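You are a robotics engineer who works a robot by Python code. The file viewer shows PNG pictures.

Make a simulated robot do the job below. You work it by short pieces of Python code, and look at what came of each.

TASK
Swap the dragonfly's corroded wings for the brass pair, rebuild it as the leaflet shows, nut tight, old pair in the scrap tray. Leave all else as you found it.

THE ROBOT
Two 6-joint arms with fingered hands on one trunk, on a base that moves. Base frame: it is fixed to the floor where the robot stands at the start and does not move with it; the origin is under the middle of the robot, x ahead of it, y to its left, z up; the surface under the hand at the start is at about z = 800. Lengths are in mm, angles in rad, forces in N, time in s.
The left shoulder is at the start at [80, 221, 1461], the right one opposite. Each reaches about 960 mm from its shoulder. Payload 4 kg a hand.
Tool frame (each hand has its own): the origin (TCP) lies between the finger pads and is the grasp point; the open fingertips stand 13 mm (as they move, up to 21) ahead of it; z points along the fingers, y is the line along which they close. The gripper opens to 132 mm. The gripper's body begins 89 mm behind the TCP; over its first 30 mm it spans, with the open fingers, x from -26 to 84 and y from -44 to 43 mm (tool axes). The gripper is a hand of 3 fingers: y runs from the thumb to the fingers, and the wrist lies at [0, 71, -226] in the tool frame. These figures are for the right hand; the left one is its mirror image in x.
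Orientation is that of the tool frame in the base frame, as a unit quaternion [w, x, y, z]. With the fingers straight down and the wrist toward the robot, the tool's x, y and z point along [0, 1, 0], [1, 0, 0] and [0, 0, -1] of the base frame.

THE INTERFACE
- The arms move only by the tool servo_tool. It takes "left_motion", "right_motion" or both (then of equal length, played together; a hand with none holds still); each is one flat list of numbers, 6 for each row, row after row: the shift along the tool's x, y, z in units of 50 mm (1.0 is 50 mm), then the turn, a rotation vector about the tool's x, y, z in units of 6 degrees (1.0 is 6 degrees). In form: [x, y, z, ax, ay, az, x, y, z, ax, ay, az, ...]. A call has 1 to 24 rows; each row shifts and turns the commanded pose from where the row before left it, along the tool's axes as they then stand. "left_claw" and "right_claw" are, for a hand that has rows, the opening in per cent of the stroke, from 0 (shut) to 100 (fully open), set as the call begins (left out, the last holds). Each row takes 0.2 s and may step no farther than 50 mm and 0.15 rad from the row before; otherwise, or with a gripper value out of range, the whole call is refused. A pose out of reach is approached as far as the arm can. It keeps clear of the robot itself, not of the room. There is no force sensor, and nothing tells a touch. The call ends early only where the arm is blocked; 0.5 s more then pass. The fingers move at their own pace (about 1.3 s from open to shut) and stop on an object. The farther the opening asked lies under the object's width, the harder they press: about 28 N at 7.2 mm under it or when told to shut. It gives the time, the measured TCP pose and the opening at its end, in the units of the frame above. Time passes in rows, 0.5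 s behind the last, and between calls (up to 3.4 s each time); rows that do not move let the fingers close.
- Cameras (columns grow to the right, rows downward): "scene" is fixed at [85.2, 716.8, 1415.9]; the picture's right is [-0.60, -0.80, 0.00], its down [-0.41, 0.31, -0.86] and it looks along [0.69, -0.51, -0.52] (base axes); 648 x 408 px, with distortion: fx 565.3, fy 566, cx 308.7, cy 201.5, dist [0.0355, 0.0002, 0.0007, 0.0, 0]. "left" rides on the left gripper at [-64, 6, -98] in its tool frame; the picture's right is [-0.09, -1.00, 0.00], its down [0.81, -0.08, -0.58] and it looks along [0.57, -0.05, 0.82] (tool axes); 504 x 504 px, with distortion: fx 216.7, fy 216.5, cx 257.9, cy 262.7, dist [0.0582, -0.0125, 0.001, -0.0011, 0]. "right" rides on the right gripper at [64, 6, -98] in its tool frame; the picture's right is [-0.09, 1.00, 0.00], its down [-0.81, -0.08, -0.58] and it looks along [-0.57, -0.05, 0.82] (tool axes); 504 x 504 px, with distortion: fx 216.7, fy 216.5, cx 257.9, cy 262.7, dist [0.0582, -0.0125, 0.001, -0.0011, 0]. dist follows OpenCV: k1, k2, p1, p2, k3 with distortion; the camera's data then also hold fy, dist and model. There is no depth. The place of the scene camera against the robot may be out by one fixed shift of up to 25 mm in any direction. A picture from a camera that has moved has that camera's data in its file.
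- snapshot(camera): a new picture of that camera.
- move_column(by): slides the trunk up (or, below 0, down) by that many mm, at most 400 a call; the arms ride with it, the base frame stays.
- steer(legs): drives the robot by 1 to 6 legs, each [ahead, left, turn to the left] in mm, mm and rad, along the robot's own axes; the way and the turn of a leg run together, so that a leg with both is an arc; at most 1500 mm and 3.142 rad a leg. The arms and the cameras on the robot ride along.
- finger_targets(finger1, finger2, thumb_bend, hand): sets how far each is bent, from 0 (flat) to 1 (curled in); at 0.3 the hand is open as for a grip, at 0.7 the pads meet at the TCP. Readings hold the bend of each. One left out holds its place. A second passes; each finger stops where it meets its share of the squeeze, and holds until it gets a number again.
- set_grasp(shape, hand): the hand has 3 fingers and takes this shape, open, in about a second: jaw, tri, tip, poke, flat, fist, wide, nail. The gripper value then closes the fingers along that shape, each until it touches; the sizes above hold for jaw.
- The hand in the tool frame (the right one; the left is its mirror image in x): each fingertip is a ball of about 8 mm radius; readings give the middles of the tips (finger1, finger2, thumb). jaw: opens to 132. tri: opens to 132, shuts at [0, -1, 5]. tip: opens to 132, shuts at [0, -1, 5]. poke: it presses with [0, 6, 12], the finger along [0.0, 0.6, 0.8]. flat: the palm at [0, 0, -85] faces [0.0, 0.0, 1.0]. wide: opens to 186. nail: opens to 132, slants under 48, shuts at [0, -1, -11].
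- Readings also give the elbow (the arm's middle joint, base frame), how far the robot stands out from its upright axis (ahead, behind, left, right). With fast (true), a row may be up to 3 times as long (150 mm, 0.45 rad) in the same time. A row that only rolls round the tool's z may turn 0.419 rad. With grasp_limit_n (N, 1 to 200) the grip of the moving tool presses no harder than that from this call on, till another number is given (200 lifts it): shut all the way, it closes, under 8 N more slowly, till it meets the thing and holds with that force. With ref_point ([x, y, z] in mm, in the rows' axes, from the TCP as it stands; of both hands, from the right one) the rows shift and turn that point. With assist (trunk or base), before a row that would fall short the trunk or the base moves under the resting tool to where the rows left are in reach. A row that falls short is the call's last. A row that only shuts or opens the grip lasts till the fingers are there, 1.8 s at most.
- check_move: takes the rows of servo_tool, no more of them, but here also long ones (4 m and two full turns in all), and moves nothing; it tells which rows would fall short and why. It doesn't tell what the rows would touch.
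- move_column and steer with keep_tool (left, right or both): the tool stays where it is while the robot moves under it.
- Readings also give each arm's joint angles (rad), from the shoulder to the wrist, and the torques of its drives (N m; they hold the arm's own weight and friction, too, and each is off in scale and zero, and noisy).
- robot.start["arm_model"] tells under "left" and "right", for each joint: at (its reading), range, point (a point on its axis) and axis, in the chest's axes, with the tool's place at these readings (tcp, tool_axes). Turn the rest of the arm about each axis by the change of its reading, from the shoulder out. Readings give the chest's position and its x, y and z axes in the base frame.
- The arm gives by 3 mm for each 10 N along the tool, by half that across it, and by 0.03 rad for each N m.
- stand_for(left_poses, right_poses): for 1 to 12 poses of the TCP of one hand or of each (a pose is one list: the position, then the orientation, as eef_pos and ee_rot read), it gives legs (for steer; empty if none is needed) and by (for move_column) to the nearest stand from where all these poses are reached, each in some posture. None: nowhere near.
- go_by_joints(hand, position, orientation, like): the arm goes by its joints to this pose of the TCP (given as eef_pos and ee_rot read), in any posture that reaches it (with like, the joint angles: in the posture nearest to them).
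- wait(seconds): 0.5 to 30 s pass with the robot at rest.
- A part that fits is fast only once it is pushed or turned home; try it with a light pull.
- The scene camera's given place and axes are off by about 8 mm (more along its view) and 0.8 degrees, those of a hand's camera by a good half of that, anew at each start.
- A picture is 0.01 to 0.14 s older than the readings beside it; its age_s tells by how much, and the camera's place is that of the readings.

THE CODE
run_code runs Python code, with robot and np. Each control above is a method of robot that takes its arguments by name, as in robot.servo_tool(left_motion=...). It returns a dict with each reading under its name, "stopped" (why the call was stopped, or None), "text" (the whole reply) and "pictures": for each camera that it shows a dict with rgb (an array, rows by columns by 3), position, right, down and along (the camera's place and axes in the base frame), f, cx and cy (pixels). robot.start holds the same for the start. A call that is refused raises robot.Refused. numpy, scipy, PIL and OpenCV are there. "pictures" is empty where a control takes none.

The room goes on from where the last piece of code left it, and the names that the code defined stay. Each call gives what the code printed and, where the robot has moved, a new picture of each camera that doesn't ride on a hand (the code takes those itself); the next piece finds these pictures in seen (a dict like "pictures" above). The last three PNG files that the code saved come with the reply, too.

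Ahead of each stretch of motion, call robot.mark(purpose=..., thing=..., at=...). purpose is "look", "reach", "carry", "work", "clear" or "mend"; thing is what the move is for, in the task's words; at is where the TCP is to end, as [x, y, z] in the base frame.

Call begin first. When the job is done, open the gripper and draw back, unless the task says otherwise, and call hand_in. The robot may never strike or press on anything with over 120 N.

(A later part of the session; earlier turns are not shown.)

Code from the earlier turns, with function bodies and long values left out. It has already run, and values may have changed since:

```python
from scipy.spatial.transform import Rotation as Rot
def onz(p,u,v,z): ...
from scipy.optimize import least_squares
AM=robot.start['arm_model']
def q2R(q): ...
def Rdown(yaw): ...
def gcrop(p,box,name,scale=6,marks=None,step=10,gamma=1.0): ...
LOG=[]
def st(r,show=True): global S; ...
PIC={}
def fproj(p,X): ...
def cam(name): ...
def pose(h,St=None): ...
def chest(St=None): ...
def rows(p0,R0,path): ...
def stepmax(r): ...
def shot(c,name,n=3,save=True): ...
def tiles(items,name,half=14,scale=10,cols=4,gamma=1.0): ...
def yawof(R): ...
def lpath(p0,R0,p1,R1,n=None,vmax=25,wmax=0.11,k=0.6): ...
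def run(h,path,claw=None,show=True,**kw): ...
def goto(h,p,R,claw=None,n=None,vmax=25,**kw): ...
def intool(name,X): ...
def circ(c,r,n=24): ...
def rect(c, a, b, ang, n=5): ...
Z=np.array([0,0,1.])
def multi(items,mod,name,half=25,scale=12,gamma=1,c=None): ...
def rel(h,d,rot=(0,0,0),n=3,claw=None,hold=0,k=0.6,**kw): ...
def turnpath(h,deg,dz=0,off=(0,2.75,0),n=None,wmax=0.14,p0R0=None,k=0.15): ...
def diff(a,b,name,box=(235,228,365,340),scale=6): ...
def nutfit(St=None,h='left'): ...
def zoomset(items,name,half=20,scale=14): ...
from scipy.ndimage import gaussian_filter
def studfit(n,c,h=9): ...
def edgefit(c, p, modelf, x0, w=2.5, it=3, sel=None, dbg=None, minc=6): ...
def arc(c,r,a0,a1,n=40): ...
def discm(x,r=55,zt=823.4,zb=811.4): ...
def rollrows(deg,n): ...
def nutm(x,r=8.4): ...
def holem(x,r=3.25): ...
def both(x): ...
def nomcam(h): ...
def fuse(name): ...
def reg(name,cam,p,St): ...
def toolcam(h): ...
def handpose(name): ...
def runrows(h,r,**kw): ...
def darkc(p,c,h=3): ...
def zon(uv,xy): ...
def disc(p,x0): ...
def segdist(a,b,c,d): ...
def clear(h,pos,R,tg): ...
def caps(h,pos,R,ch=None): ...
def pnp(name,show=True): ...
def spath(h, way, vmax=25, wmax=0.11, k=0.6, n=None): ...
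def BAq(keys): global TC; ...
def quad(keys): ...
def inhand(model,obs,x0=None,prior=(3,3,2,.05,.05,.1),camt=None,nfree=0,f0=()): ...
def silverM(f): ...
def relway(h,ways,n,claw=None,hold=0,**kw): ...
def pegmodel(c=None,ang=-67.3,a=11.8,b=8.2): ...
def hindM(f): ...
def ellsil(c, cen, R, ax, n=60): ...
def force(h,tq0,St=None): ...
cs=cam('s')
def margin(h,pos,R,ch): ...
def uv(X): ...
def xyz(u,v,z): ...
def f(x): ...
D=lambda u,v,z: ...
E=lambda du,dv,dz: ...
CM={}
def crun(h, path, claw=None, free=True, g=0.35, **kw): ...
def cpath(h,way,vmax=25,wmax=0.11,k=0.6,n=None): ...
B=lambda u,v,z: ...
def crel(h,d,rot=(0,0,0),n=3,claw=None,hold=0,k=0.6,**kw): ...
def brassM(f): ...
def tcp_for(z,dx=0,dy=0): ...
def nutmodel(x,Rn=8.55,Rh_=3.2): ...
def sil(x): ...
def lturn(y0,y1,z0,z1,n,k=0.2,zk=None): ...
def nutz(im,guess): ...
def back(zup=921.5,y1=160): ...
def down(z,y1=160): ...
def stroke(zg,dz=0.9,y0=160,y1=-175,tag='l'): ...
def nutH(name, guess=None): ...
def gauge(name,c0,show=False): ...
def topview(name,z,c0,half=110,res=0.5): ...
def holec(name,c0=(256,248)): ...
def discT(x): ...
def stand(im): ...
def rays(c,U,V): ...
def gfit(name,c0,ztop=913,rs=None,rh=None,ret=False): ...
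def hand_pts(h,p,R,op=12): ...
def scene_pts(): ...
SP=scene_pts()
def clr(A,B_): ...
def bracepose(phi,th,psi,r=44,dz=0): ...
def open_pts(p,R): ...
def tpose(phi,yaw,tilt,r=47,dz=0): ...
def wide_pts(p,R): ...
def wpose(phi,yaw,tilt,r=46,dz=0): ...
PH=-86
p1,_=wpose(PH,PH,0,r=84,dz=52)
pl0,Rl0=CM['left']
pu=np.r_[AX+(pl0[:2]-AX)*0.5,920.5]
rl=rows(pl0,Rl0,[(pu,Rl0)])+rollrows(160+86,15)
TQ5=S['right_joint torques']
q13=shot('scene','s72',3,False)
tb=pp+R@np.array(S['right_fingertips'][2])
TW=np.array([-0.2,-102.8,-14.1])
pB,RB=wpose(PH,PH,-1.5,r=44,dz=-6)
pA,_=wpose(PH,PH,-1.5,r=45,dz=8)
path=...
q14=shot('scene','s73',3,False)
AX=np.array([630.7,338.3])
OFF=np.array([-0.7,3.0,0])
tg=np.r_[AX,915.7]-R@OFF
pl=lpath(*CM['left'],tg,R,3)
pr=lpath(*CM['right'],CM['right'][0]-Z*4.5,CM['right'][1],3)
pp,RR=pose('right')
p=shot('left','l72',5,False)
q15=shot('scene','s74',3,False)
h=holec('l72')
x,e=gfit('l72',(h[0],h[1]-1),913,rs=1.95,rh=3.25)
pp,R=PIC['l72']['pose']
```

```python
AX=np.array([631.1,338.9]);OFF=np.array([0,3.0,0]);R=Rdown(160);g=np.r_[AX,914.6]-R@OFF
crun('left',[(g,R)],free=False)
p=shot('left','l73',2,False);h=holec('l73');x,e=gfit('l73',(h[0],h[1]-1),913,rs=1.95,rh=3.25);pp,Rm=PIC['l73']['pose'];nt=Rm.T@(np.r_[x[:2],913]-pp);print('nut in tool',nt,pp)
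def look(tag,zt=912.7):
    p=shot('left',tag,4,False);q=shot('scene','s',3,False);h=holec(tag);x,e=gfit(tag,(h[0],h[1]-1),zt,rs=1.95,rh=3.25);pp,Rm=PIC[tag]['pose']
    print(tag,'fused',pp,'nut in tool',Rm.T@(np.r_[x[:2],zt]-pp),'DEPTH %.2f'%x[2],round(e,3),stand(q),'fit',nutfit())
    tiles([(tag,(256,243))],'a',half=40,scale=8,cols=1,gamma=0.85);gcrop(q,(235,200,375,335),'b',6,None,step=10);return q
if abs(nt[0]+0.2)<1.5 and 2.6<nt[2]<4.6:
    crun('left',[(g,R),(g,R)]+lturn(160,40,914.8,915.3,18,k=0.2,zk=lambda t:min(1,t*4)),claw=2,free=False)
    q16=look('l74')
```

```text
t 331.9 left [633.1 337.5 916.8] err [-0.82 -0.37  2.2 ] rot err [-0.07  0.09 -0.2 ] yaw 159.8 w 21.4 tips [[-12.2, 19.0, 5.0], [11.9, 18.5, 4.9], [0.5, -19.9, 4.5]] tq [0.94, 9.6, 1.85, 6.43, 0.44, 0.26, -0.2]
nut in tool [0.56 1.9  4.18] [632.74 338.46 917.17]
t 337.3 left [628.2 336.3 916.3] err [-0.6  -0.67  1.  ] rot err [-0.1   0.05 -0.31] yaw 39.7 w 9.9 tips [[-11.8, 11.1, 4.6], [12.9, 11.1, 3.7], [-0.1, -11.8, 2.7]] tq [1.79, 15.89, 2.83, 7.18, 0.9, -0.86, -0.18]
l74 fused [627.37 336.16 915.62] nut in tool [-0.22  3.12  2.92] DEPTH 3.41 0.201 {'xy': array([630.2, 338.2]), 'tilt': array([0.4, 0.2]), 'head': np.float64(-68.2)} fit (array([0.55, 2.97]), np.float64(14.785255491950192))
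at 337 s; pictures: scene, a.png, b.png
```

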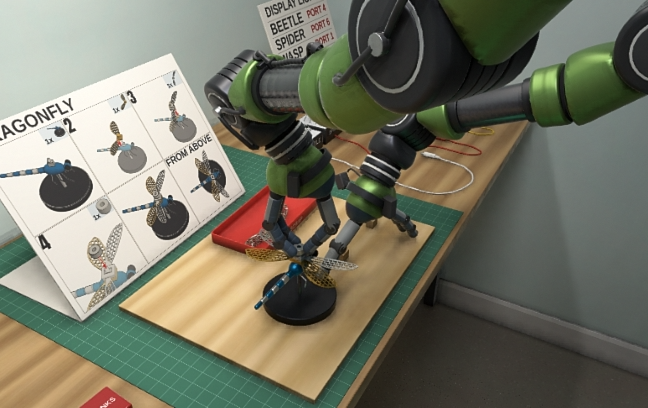

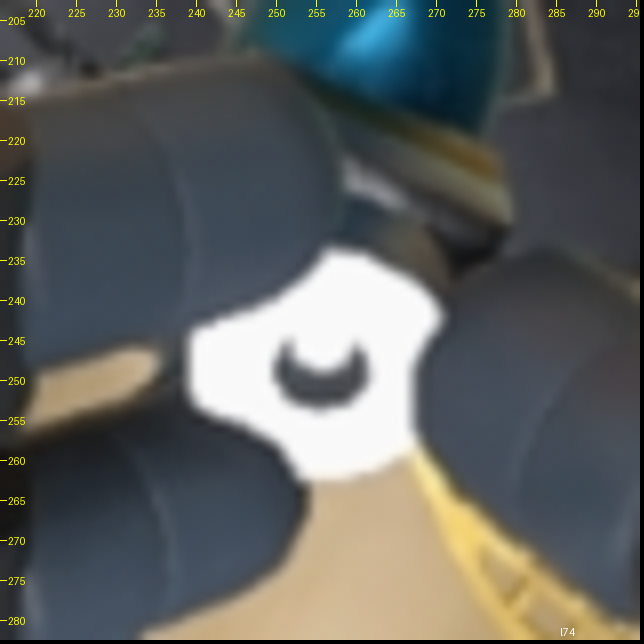

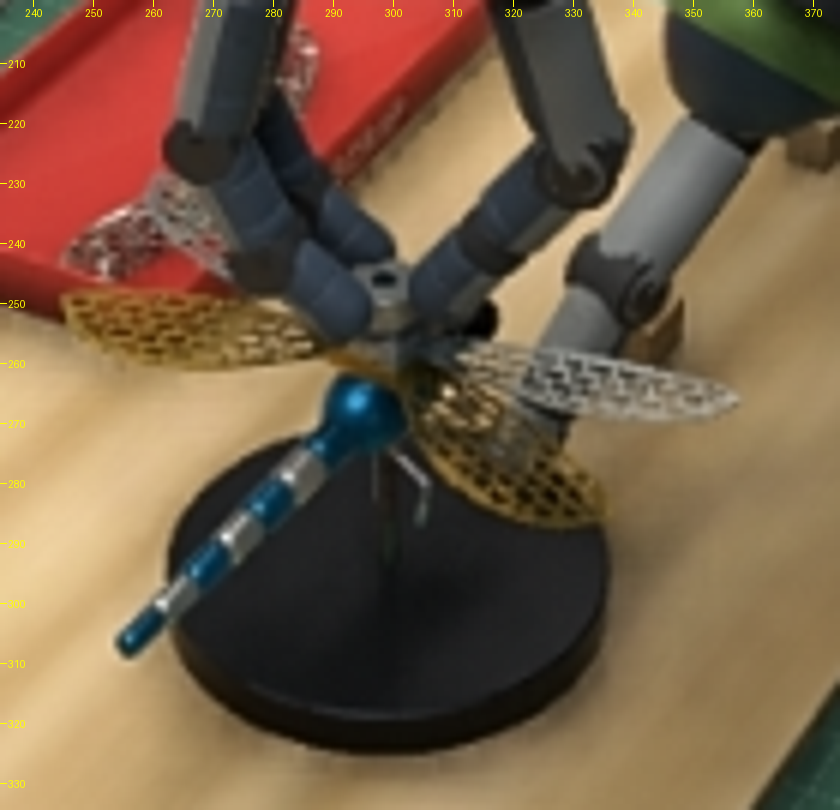

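```python
crun('left',lturn(40,-40,915.3,915.5,13,k=0.3),free=False)
q17=look('l75',912.5)
```

```text
t 340.6 left [628.2 339.8 915.6] err [-0.6  -1.03  0.1 ] rot err [ 0.   0.  -0.1] yaw -40.1 w 9.9 tips [[-11.8, 11.1, 4.6], [12.9, 11.1, 3.7], [-0.1, -11.8, 2.7]] tq [0.78, 15.32, 2.5, 4.29, -0.11, -1.95, -0.08]
l75 fused [627.87 339.97 915.67] nut in tool [-0.26  3.14  3.18] DEPTH 3.31 0.222 {'xy': array([630.9, 337.5]), 'tilt': array([1.4, 0.1]), 'head': np.float64(-68.5)} fit (array([0.55, 2.97]), np.float64(14.785255491950192))
at 341 s; pictures: scene, a.png, b.png
```

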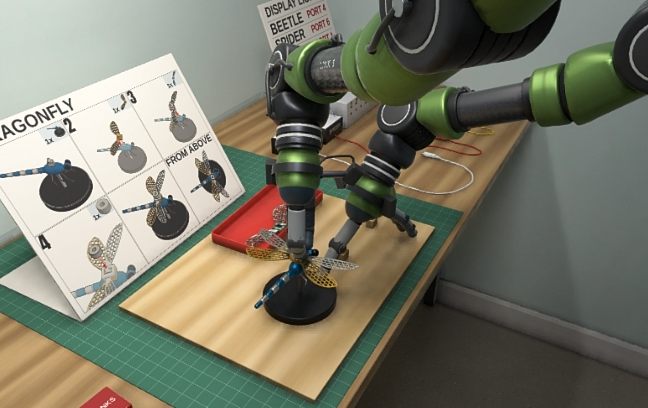

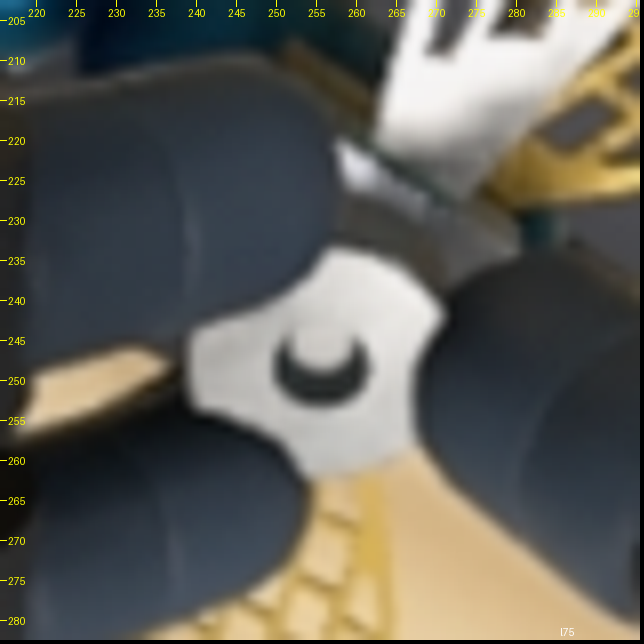

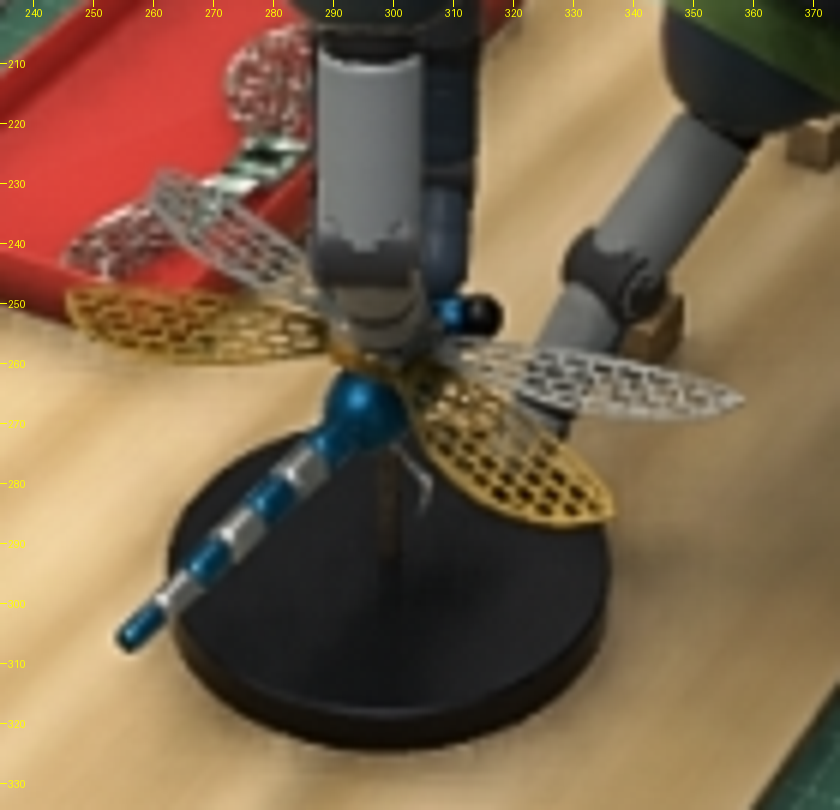

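```python
AX=AX+np.array([0,0.5])
crun('left',lturn(-40,-85,915.5,915.4,8,k=0.4),free=False)
q18=look('l76',912.3)
```

```text
t 342.9 left [629.4 340.7 915.3] err [-1.44 -1.69 -0.1 ] rot err [ 0.12 -0.22  0.16] yaw -84.8 w 9.9 tips [[-11.8, 11.1, 4.6], [12.9, 11.1, 3.7], [-0.1, -11.8, 2.7]] tq [1.52, 14.0, 1.93, 6.28, -0.73, -1.53, -0.49]
l76 fused [629.01 341.42 915.71] nut in tool [-0.19  3.12  3.41] DEPTH 3.26 0.264 {'xy': array([630.1, 337.7]), 'tilt': array([0.8, 0.2]), 'head': np.float64(-68.1)} fit (array([0.55, 2.97]), np.float64(14.785255491950192))
at 343 s; pictures: scene, a.png, b.png
```

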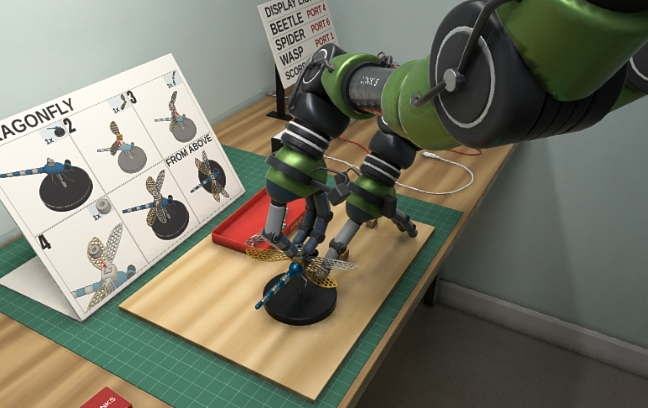

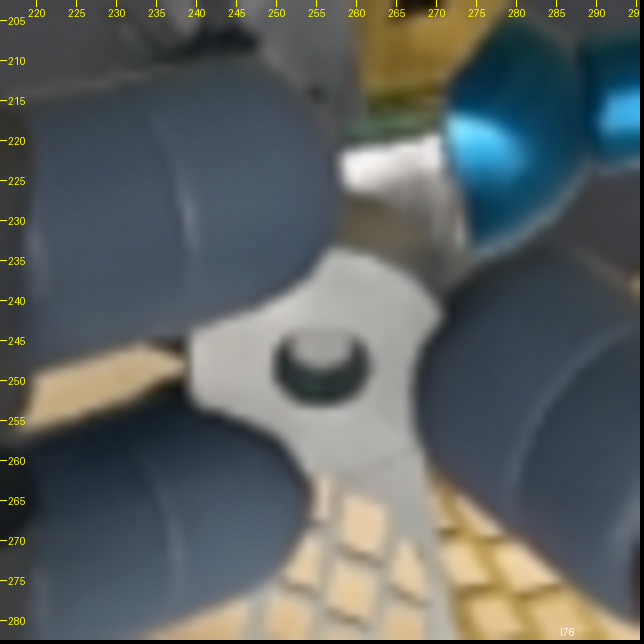

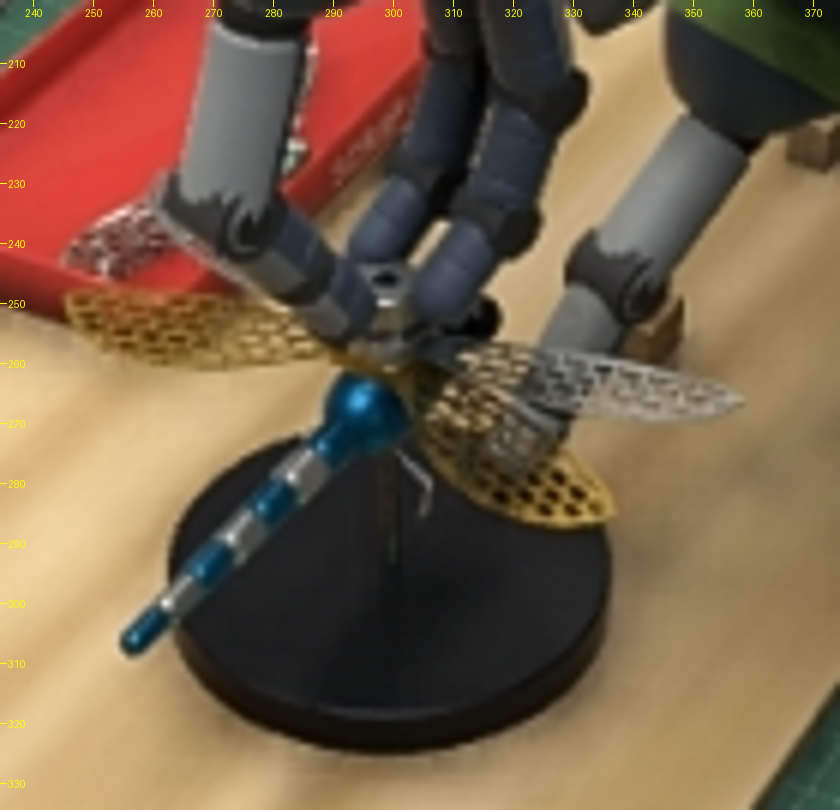

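```python
def gfit(name,c0,ztop=913,rs=1.95,rh=3.25):
    c=cam(name);a=(PIC[name]['p']['rgb'].astype(float).mean(2)/255)**2.2;u0,v0=c0;H=9;ss=5
    g=(np.arange((2*H+1)*ss)+0.5)/ss-0.5-H;U,V=np.meshgrid(u0+g,v0+g);Dv=rays(c,U,V);o=c['position']
    hit=lambda z:o[:2]+Dv[...,:2]*((z-o[2])/Dv[...,2])[...,None]
    Pt=hit(ztop);obs=a[v0-H:v0+H+1,u0-H:u0+H+1].ravel();X0=onz(c,u0,v0,ztop);yy,xx=np.mgrid[-H:H+1,-H:H+1];x0=[X0[0],X0[1],3.6,0.45];uc=np.array([u0,v0])
    for it in range(3):
        m=((((xx+u0-uc[0])/7.7)**2+((yy+v0-uc[1])/6.8)**2)<1).ravel()
        def res(x):
            mh=np.clip((rh-np.linalg.norm(Pt-x[:2],axis=2))/0.12+0.5,0,1);ms=np.clip((rs-np.linalg.norm(hit(ztop-x[2])-x[:2],axis=2))/0.12+0.5,0,1)
            f=lambda k:gaussian_filter(k,abs(x[3])*ss,mode='nearest').reshape(2*H+1,ss,2*H+1,ss).mean((1,3)).ravel()
            n=f(1-mh);w=f(mh*(1-ms));s=f(mh*ms);A=np.stack([n,n*xx.ravel(),n*yy.ravel(),w,w*xx.ravel(),s],1)[m]
            return (A@np.linalg.lstsq(A,obs[m],rcond=None)[0]-obs[m])/obs[m].mean()
        r=least_squares(res,x0);x0=r.x;uc=fproj(c,np.r_[x0[:2],ztop])[0]
    return r.x,np.sqrt(np.mean(r.fun**2))
for n,z in [('l4',912.2),('l5',912.2),('l6',912.2),('l7',912.2),('l8',912.4),('l14',913.1),('l70',913),('l71',913),('l72',913),('l74',912.7),('l75',912.5),('l76',912.3)]:
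    h=holec(n);x,e=gfit(n,(h[0],h[1]-1),z);print(n,'%.2f'%x[2],round(e,3),end=' | ')
print()
crun('left',lturn(-85,-130,915.4,915.3,8,k=0.4),free=False)
q19=look('l77',912.2)
```

```text
l4 3.21 0.081 | l5 3.34 0.071 | l6 3.26 0.076 | l7 3.52 0.085 | l8 3.70 0.069 | l14 4.32 0.095 | l70 3.97 0.093 | l71 4.12 0.069 | l72 4.08 0.102 | l74 3.43 0.073 | l75 3.36 0.082 | l76 3.24 0.122 | 
t 345.0 left [632.7 339.4 915.7] err [-0.33 -2.3   0.4 ] rot err [0.04 0.11 0.12] yaw -129.9 w 10.1 tips [[-11.8, 11.1, 4.6], [11.7, 9.7, 4.3], [-0.1, -11.8, 2.7]] tq [3.61, 10.67, 1.89, 6.82, -1.13, -1.28, -0.64]
l77 fused [632.08 340.31 916.07] nut in tool [0.09 2.84 3.87] DEPTH 3.14 0.082 {'xy': array([630.1, 338. ]), 'tilt': array([0.5, 0.1]), 'head': np.float64(-68.2)} fit (array([-0.53,  2.42]), np.float64(14.227924281202093))
at 345 s; pictures: scene, a.png, b.png
```

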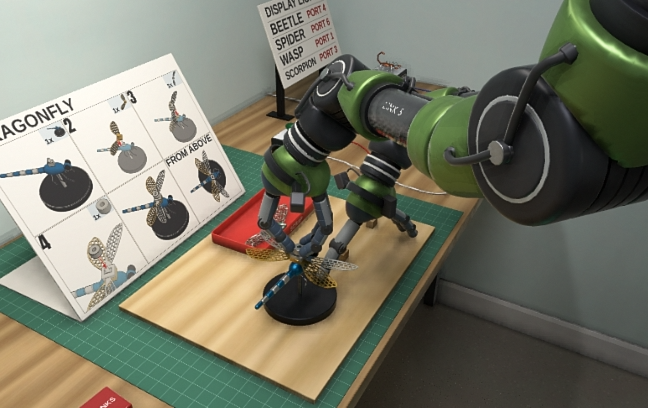

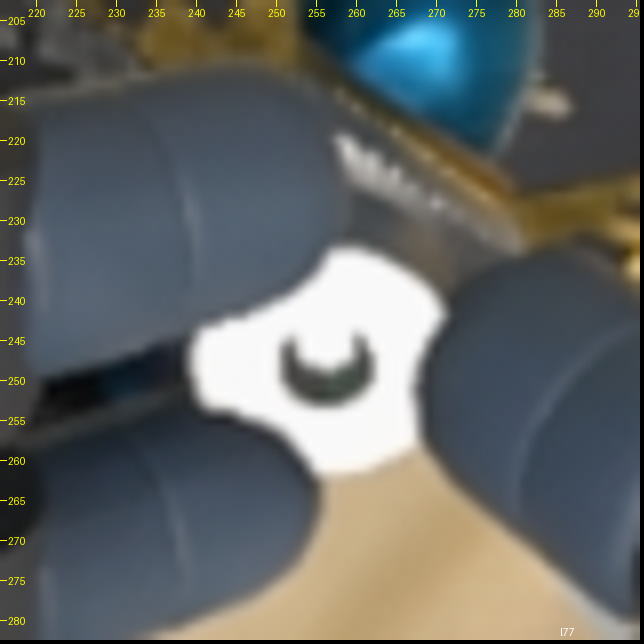

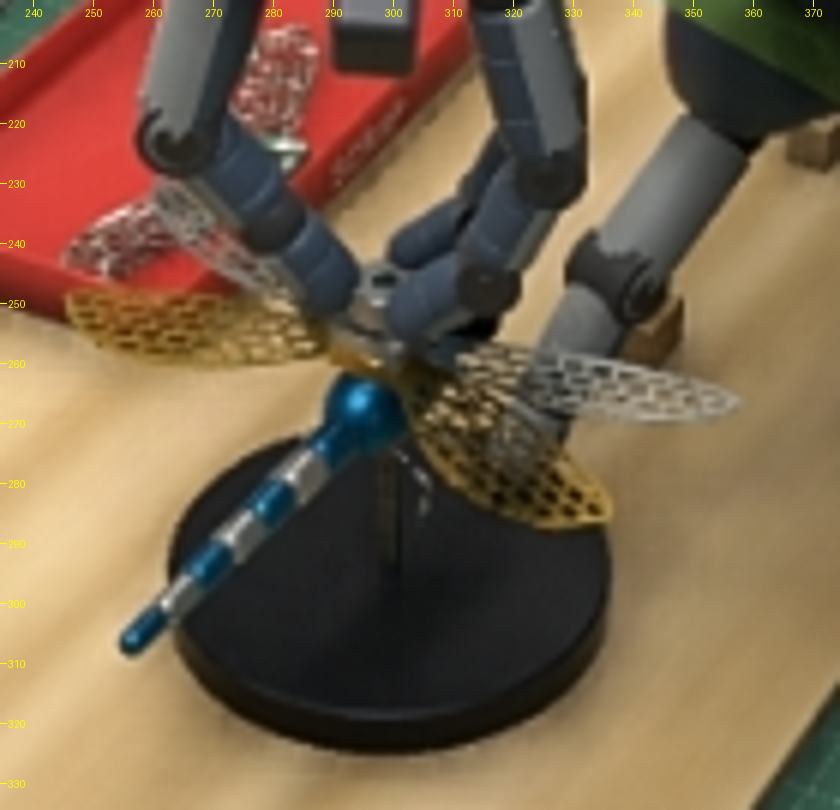

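```python
AX=AX+np.array([-0.1,-0.4])
crun('left',lturn(-130,-175,915.3,915.2,8,k=0.4),free=False)
q20=look('l78',912.2)
print(force('right',TQ5),pose('right')[0])
print(AM['left']['axis'],AM['left']['tool_axes'])
```

```text
t 347.1 left [634.1 337.1 916.7] err [ 0.11 -2.16  1.5 ] rot err [-0.07 -0.25 -0.06] yaw -175.1 w 10.2 tips [[-12.4, 13.7, 4.6], [11.4, 8.7, 4.0], [0.8, -9.9, 1.8]] tq [3.53, 9.77, 3.24, 6.24, -0.83, -0.84, -0.69]
l78 fused [633.6  336.9  916.33] nut in tool [8.64 7.23 4.13] DEPTH 13.91 0.494 {'xy': array([629.8, 338.1]), 'tilt': array([1.2, 0.3]), 'head': np.float64(-68.8)} fit (array([-2.01,  4.02]), np.float64(14.201246010217984))
(array([  2.2 ,  -5.64, -14.23]), array([ 1.78,  5.98, 14.15])) [641.1 193.  817.6]
[[-0.0039, -0.002, 1.0], [0.666, -0.7459, 0.0011], [0.0, 0.0, 0.0], [0.666, -0.7459, 0.0011], [-0.7349, -0.6559, 0.1724], [0.5359, -0.7174, -0.4453], [0.6389, -0.0003, 0.7693]] [[-0.0008, 1.0, 0.0011], [1.0, 0.0008, 0.0051], [0.0051, 0.0011, -1.0]]
at 347 s; pictures: scene, a.png, b.png
```

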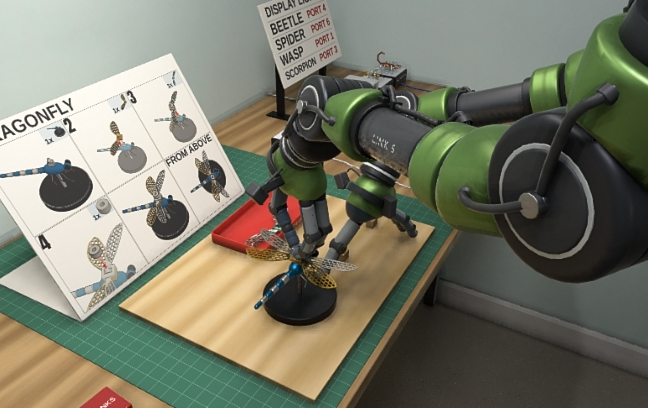

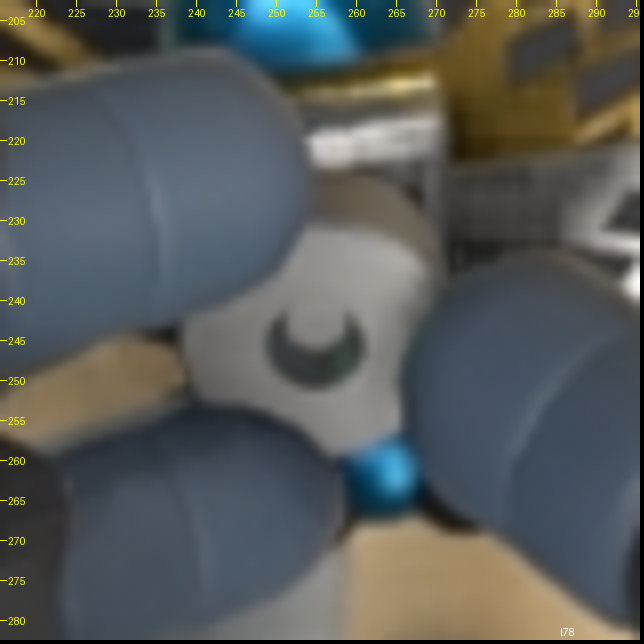

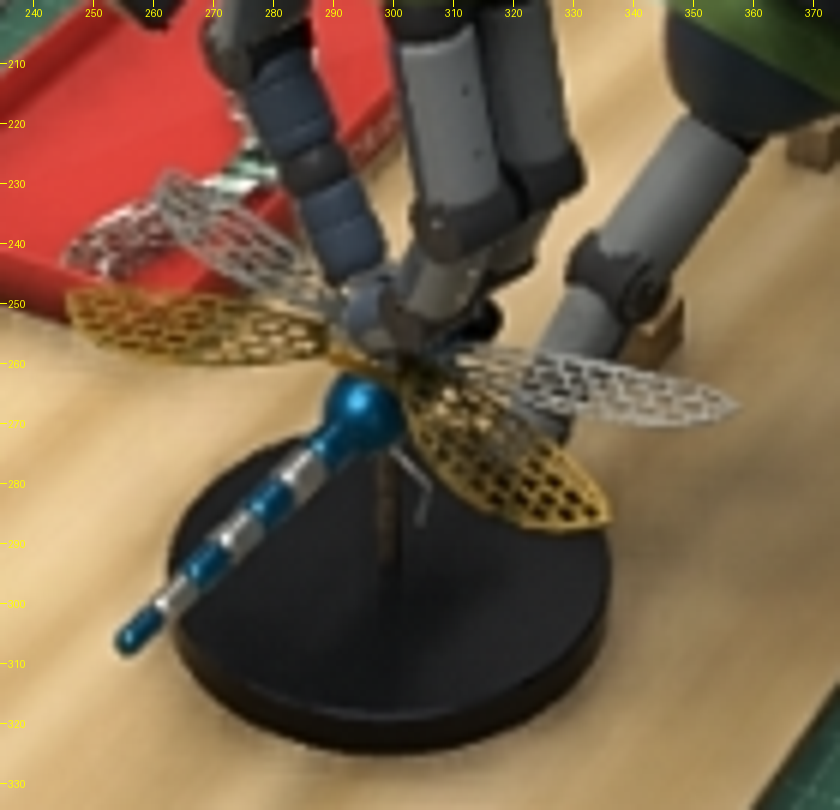

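```python
x,e=gfit('l78',(255,246),912.2);print(x,e)
def frames(h,q,ch):
    m=AM[h];Rc=np.eye(3);tc=np.zeros(3);out=[]
    for j in range(7):
        a=Rc@np.array(m['axis'][j],float);pt=Rc@np.array(m['point'][j],float)+tc
        if np.linalg.norm(a)>0.5:
            Q=Rot.from_rotvec(a/np.linalg.norm(a)*(q[j]-m['at'][j])).as_matrix();Rc=Q@Rc;tc=Q@(tc-pt)+pt
        out.append((ch[1]@a,(ch[1]@pt+ch[0])/1000,ch[1]@Rc))
    return out
JI=[0,1,3,4,5,6]
def gfeat(L,h='left'):
    F=frames(h,np.array(L[h+'_joint angles']),chest(L));g=np.array([0,0,-9.81]);A=np.zeros((6,0));cols=[]
    for l in JI[1:]:
        for k in range(4):
            col=[]
            for j in JI:
                if j>l: col.append(0);continue
                r=(F[l][1]-F[j][1]) if k==0 else F[l][2][:,k-1]*0.1
                col.append(F[j][0]@np.cross(r,g))
            cols.append(col)
    return np.c_[np.array(cols).T,np.eye(6)],F
seen_t=set();free=[]
for L in LOG:
    if L['clock'] in seen_t: continue
    seen_t.add(L['clock'])
    if L['left_width']>19 or L['left_eef_pos'][2]>923: free.append(L)
sig=np.array([.6,.7,.5,.13,.15,.08])
A=np.vstack([gfeat(L)[0]/sig[:,None] for L in free]);b=np.concatenate([np.array(L['left_joint torques'])[JI]/sig for L in free])
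th=np.linalg.solve(A.T@A+np.eye(A.shape[1])*0.01,A.T@b);r=(A@th-b).reshape(-1,6)*sig;print(len(free),r.std(0))
def wrench(L):
    A,F=gfeat(L);d=np.array(L['left_joint torques'])[JI]-A@th;p,R=pose('left',L);c=(p+R@np.array([0,3,4.]))/1000
    J=np.array([np.r_[np.cross(F[j][0],c-F[j][1]),F[j][0][2]] for j in JI]);s=r.std(0)
    Jw=J/s[:,None];w=np.linalg.lstsq(Jw,d/s,rcond=None)[0];return w,np.sqrt(np.diag(np.linalg.inv(Jw.T@Jw)))
for L in LOG:
    if (15<L['clock']<50 or L['clock']>228) and L['left_width']<16:
        w,sd=wrench(L);print(L['clock'],round(yawof(q2R(L['left_ee_rot']))),w.round(2),end='\n')
print(sd)
```

```text
[629.9  337.79   3.3    0.48] 0.10570569626526471
91 [0.47 0.49 0.51 0.08 0.11 0.08]
15.9 -175 [ 2.24 -2.5  -1.77  0.01]
17.2 -155 [ 4.44 -3.15 -5.06  0.24]
20.2 -85 [ 3.93  2.24 -3.59  0.05]
25.3 80 [-4.19  1.98  0.92 -0.05]
28.2 160 [-2.45 -0.08  0.06 -0.02]
28.9 160 [-5.82  0.19  5.03  0.08]
29.5 160 [-4.47 -0.33  5.92  0.09]
38.0 -175 [ 3.34  0.43 -2.67 -0.04]
44.0 8 [-4.83  0.11  4.76  0.13]
49.0 160 [ 2.53  2.99  1.12 -0.11]
228.9 160 [ 3.09  0.81 -3.82  0.23]
234.2 -8 [ 7.52 -2.15 -8.99 -0.08]
239.5 -175 [-1.    0.61 -0.9   0.09]
240.5 -175 [ 0.79 -0.77  5.72  0.17]
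253.0 3 [ 1.34 -1.63  1.86 -0.09]
258.3 -175 [ 0.25  3.6   4.83 -0.  ]
271.3 2 [ 1.37  0.01 -0.3  -0.  ]
277.5 -175 [-2.39  0.46  5.85  0.02]
291.2 2 [-3.19 -2.06  4.16 -0.16]
296.4 -175 [ 4.12  2.04  0.47 -0.03]
310.0 2 [-2.49 -5.41 -0.66 -0.27]
311.5 2 [-4.35 -2.8   2.91 -0.27]
318.8 -86 [-5.28  4.45  2.64 -0.23]
319.7 -86 [-0.14 -0.23 -1.37 -0.01]
337.3 40 [1.22 0.34 4.46 0.03]
340.6 -40 [-2.24  0.4   5.52  0.14]
342.9 -85 [-2.84  0.8   7.21 -0.12]
345.0 -130 [-3.45  3.76  5.76  0.01]
347.1 -175 [-4.89  4.76  6.28 -0.04]
[0.76 0.34 1.35 0.11]
at 347 s; pictures: none, as the robot has not moved
```

```python
AX=np.array([630.7,338.9])
back(919.5,y1=-20)
p=shot('left','l79',6,False);h=holec('l79');x,e=gfit('l79',(h[0],h[1]-1),912.2);print(h,x,e)
R=Rdown(-20);g=np.r_[AX,914.0]-R@OFF
crun('left',lpath(*CM['left'],g,R,2),claw=17,free=False)
p=shot('left','l80',6,False);q=shot('scene','s',3,False);h=holec('l80');x,e=gfit('l80',(h[0],h[1]-1),912.2);pp,Rm=PIC['l80']['pose'];print(h,x,e,'nut in tool',Rm.T@(np.r_[x[:2],912.2]-pp),pp,stand(q),wrench(S)[0])
tiles([('l79',(256,243)),('l80',(256,243))],'a',half=36,scale=8,cols=2,gamma=0.85)
```

```text
t 350.9 None err [-1.94 -0.78  1.3 ] rot [ 0.16 -0.03  0.05] [2.1, 15.34, 1.48, 4.17, 0.09, -1.23, -0.19]
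(np.int64(263), np.int64(245)) [629.3  337.68   3.01   0.44] 0.0766845830274708
t 352.7 left [625.5 341.  915.5] err [-2.38  1.07  1.5 ] rot err [ 0.07 -0.09  0.05] yaw -20.0 w 21.4 tips [[-12.0, 18.7, 4.8], [12.3, 18.1, 5.4], [0.4, -19.9, 4.9]] tq [1.36, 14.55, 2.06, 4.48, 0.32, -1.17, -0.16]
(np.int64(253), np.int64(249)) [629.68 338.83   3.1    0.48] 0.06066566192856871 nut in tool [-0.98  4.75  3.31] [625.55 341.37 915.51] {'xy': array([630. , 337.9]), 'tilt': array([1.4, 0.4]), 'head': np.float64(-68.8)} [-0.1  -0.46  0.71  0.05]
at 353 s; pictures: scene, a.png
```

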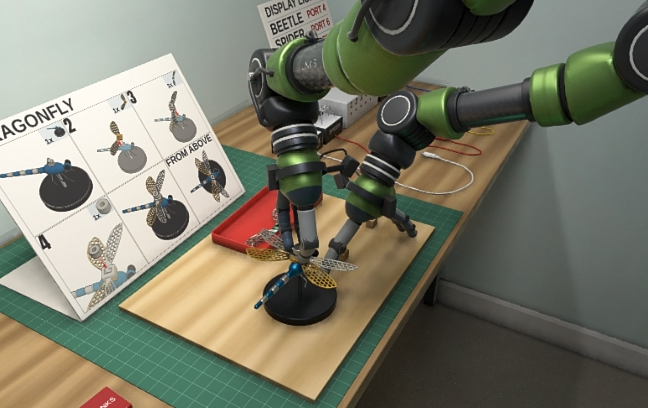

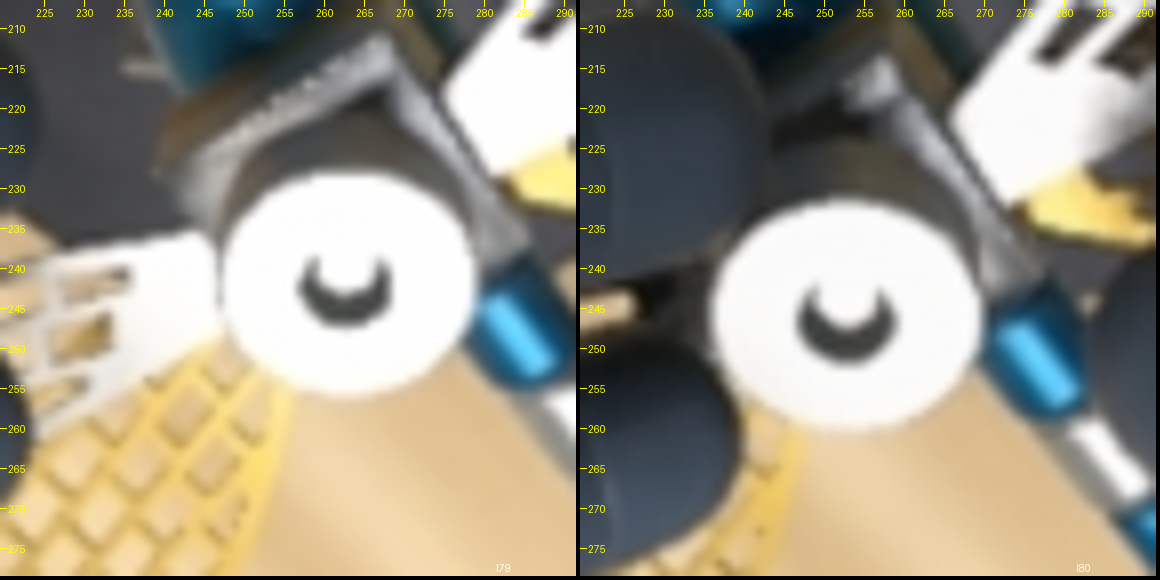

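```python
AX=np.array([631.5,337.8]);g=np.r_[AX,914.0]-R@OFF
crun('left',[(g,R)],free=False)
AX=np.array([631.3,338.2])
crun('left',[(g,R),(g,R)]+lturn(-20,-60,914.0,913.8,8,k=0.3),claw=2,free=False)
print(wrench(S)[0])
def holec(name,c0=(256,247)):
    a=PIC[name]['p']['rgb'].astype(float).mean(2);u,v=c0;g=(gaussian_filter(a,2.5)-gaussian_filter(a,6))[v-7:v+8,u-7:u+8];j=np.unravel_index(g.argmin(),g.shape);return u-7+j[1],v-7+j[0]
q21=look('l81',912.2)
```

```text
t 353.4 left [628.5 337.6 917.3] err [-0.18 -1.23  3.3 ] rot err [ 0.07 -0.09  0.05] yaw -20.0 w 21.4 tips [[-12.0, 18.7, 4.8], [12.3, 18.1, 5.4], [0.4, -19.9, 4.9]] tq [0.65, 14.74, 2.42, 3.36, 0.14, -0.99, -0.19]
t 356.7 left [628.7 339.9 916.1] err [-1.1 -0.9  2.3] rot err [-0.25  0.05 -0.09] yaw -60.1 w 9.9 tips [[-12.2, 15.1, 6.0], [11.8, 5.6, 2.8], [0.3, -10.6, 1.8]] tq [-0.13, 12.39, 1.32, 2.81, -0.09, -1.84, -0.66]
[-4.14 -0.11  2.66 -0.29]
l81 fused [628.5  340.97 916.6 ] nut in tool [-1.93  4.02  4.42] DEPTH 3.03 0.129 {'xy': array([630.5, 336.7]), 'tilt': array([ 1.6, -0.4]), 'head': np.float64(-69.7)} fit (array([-2.8 ,  3.78]), np.float64(14.712471865405037))
at 357 s; pictures: scene, a.png, b.png
```

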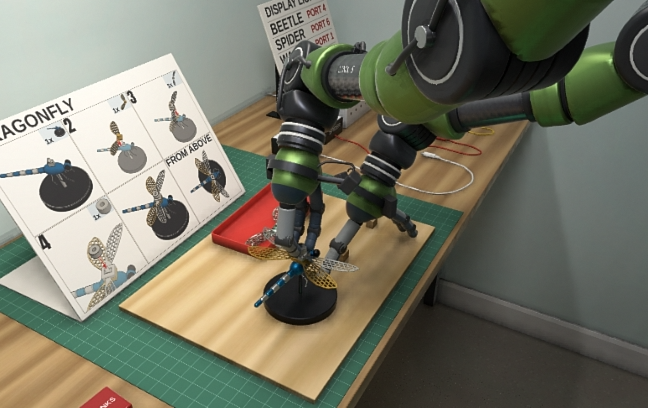

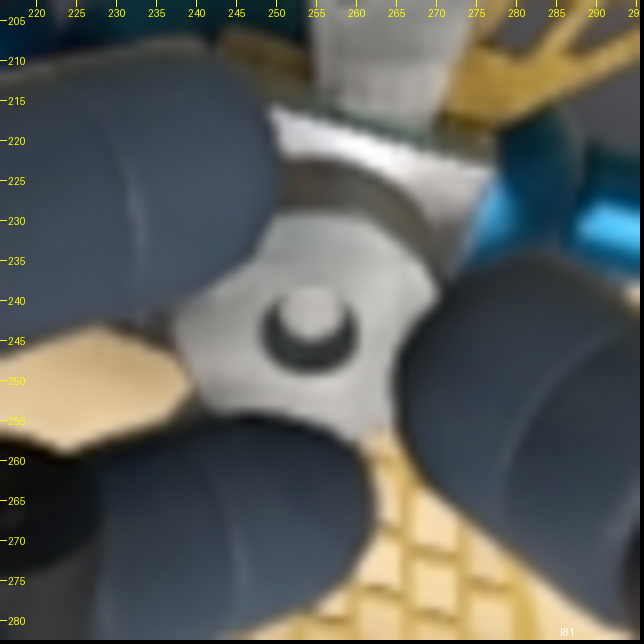

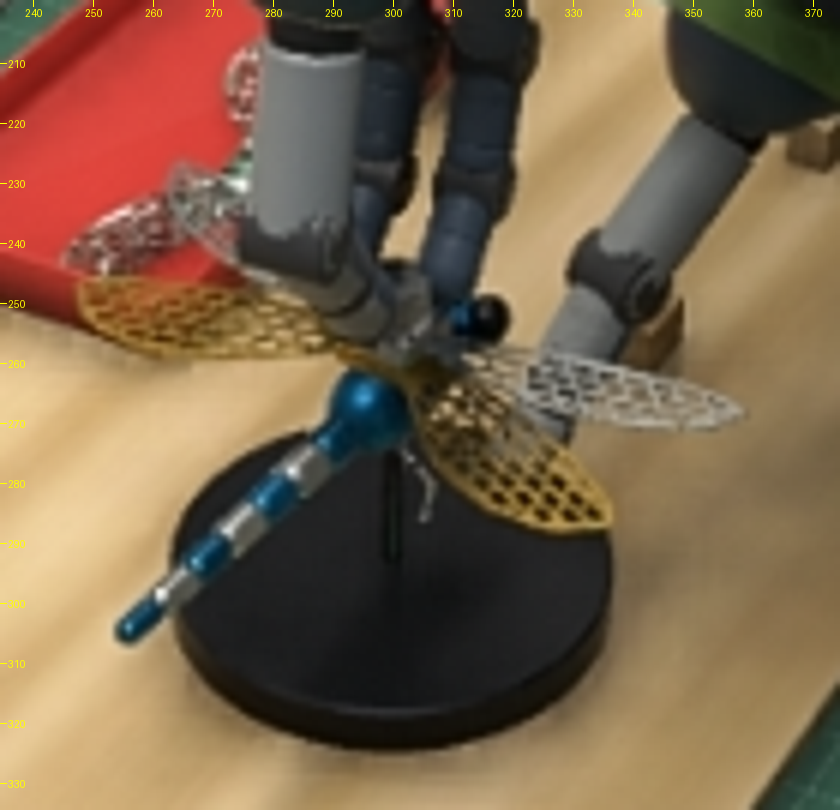

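```python
p0,R0=CM['left']
crun('left',[(p0,R0),(p0+Z*0.3,R0)],claw=17,free=False)
p=shot('left','l82',8,False);q=shot('scene','s',3,False);h=holec('l82');x,e=gfit('l82',(h[0],h[1]-1),912.1);pp,Rm=PIC['l82']['pose'];print(h,x,e,'nut in tool',Rm.T@(np.r_[x[:2],912.1]-pp),pp,stand(q),wrench(S)[0])
tiles([('l82',(256,243)),('l71',(256,243)),('l5',(256,246))],'a',half=36,scale=7,cols=3,gamma=0.85)
```

```text
t 358.1 left [627.2 340.6 915.9] err [-2.6 -0.2  1.8] rot err [-0.11 -0.03 -0.09] yaw -60.1 w 22.4 tips [[-11.7, 20.4, 4.4], [12.0, 21.3, 5.3], [0.0, -20.7, 4.8]] tq [1.16, 13.31, 2.23, 4.63, -0.14, -0.97, -0.01]
(np.int64(254), np.int64(252)) [629.99 338.17   3.31   0.46] 0.0819433193544835 nut in tool [1.3  3.79 4.03] [626.98 340.81 916.12] {'xy': array([629.9, 337.5]), 'tilt': array([1. , 0.3]), 'head': np.float64(-69.4)} [ 0.15 -0.01 -0.16  0.13]
at 358 s; pictures: scene, a.png
```

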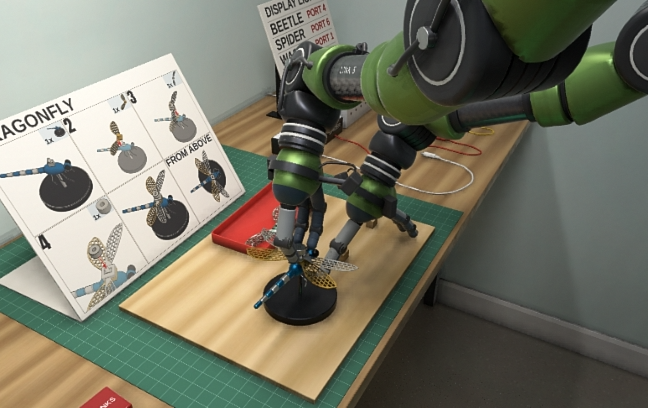

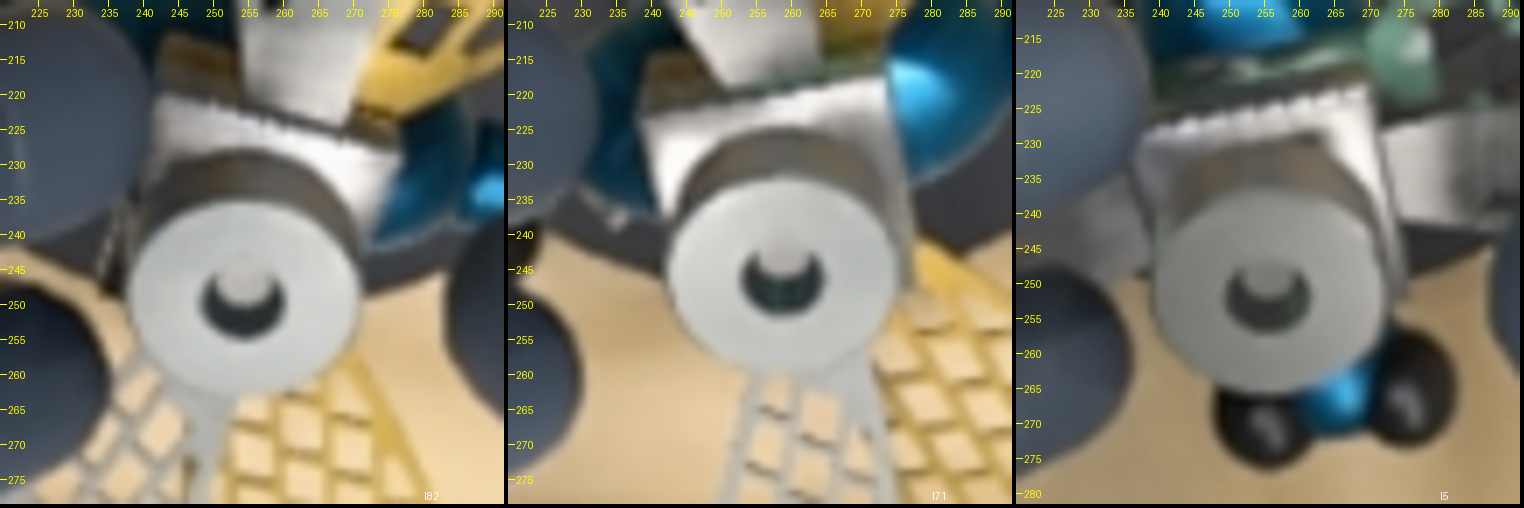

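```python
p0,R0=CM['left'];g=(p0-Z*0.6,R0);OFF=np.array([0.4,3.5,0]);AX=(p0+R0@OFF)[:2];print(AX)
AX=AX*0.5+np.array([631.3,338.3])*0.5
crun('left',[g,g]+lturn(-60,-98,g[0][2],g[0][2],8,k=0.3),claw=2,free=False)
print(wrench(S)[0])
q22=look('l83',912.2)
```

```text
[631.9  337.97]
t 361.6 left [630.  341.4 916.7] err [-1.69 -0.26  3.2 ] rot err [-0.12 -0.11 -0.38] yaw -98.4 w 7.8 tips [[-12.0, -3.8, -2.1], [11.6, 16.1, 6.1], [0.0, -6.7, 1.4]] tq [0.09, 10.26, 1.69, 3.84, 0.28, -0.79, -0.38]
[-1.93 -1.65 -1.85 -0.11]
l83 fused [629.45 341.76 916.05] nut in tool [ 4.24 -3.79  3.86] DEPTH 0.26 0.482 {'xy': array([631.9, 336.2]), 'tilt': array([ 2.9, -1.9]), 'head': np.float64(-72.5)} fit (array([-2.57,  8.96]), np.float64(15.865736576341051))
at 362 s; pictures: scene, a.png, b.png
```

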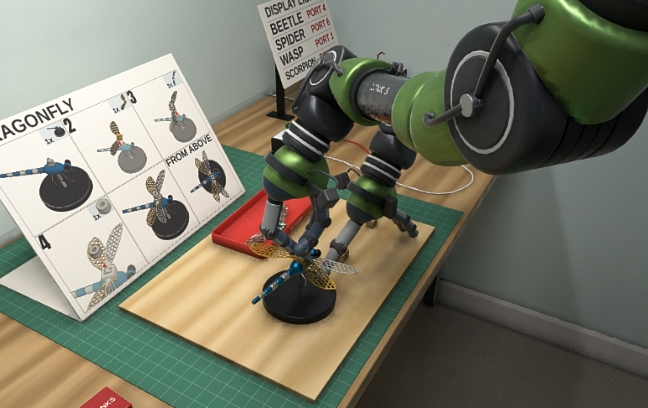

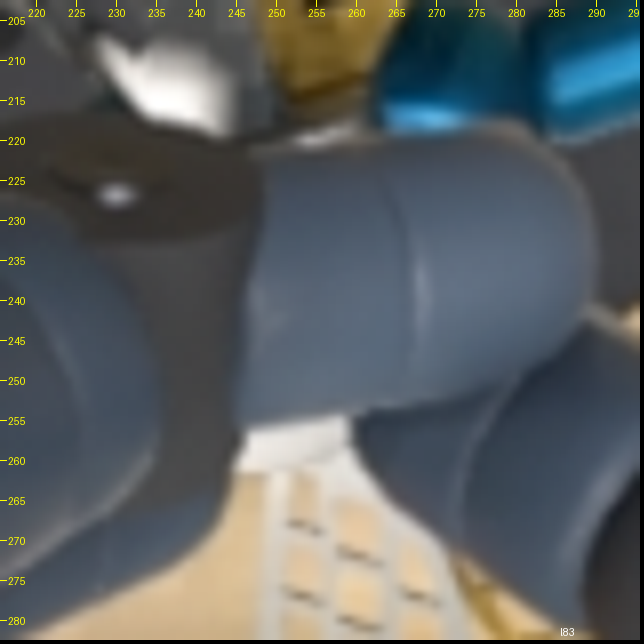

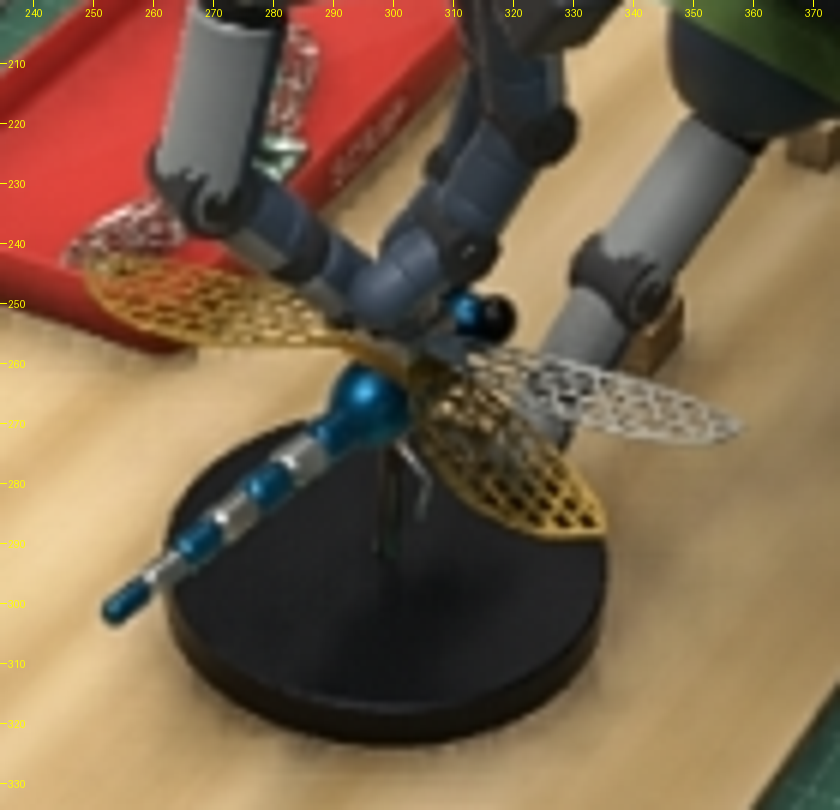

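```python
p0,R0=CM['left'];tg=p0+np.array([2.0,3.2,0.3])
robot.mark(purpose='mend',thing='dragonfly stand',at=[float(v) for v in tg])
crun('left',lpath(p0,R0,tg,R0,2),free=False)
crun('left',[(tg,R0),(tg+Z*1,R0),(tg+Z*3,R0)],claw=24,free=False)
p=shot('left','l84',8,False);q=shot('scene','s',4,False);h=holec('l84',(256,252));x,e=gfit('l84',(h[0],h[1]-1),912.1);pp,Rm=PIC['l84']['pose'];print(h,x,e,'nut in tool',Rm.T@(np.r_[x[:2],912.1]-pp),pp,stand(q),wrench(S)[0])
print(force('right',TQ5))
tiles([('l84',(256,246))],'a',half=45,scale=9,cols=1,gamma=0.85);gcrop(q,(235,200,375,335),'b',7,None,step=10)
```

```text
t 362.6 left [633.  343.5 916.5] err [-0.69 -1.36  2.7 ] rot err [-0.15 -0.45 -0.15] yaw -98.1 w 5.9 tips [[-11.6, -3.7, -0.8], [11.6, 16.1, 6.1], [-0.2, -7.2, 1.6]] tq [0.63, 11.16, 1.32, 3.47, -0.02, -1.29, -0.34]
t 364.7 left [631.2 344.3 919.2] err [-2.49 -0.56  2.4 ] rot err [-0.14 -0.34 -0.26] yaw -98.3 w 32.6 tips [[-11.8, 24.3, 5.2], [12.3, 23.9, 4.9], [-0.2, -24.1, 3.9]] tq [0.87, 12.55, 1.3, 5.13, -0.36, -0.58, -0.18]
(np.int64(250), np.int64(248)) [631.13 338.2    3.16   0.47] 0.07359109312130689 nut in tool [1.13 5.67 7.06] [630.79 343.98 919.15] {'xy': array([631.8, 337.7]), 'tilt': array([0.4, 0.1]), 'head': np.float64(-71.6)} [-0.03 -0.23  0.81 -0.07]
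(array([  1.95,  -5.33, -13.78]), array([ 1.58,  5.65, 13.7 ]))
at 365 s; pictures: scene, a.png, b.png
```

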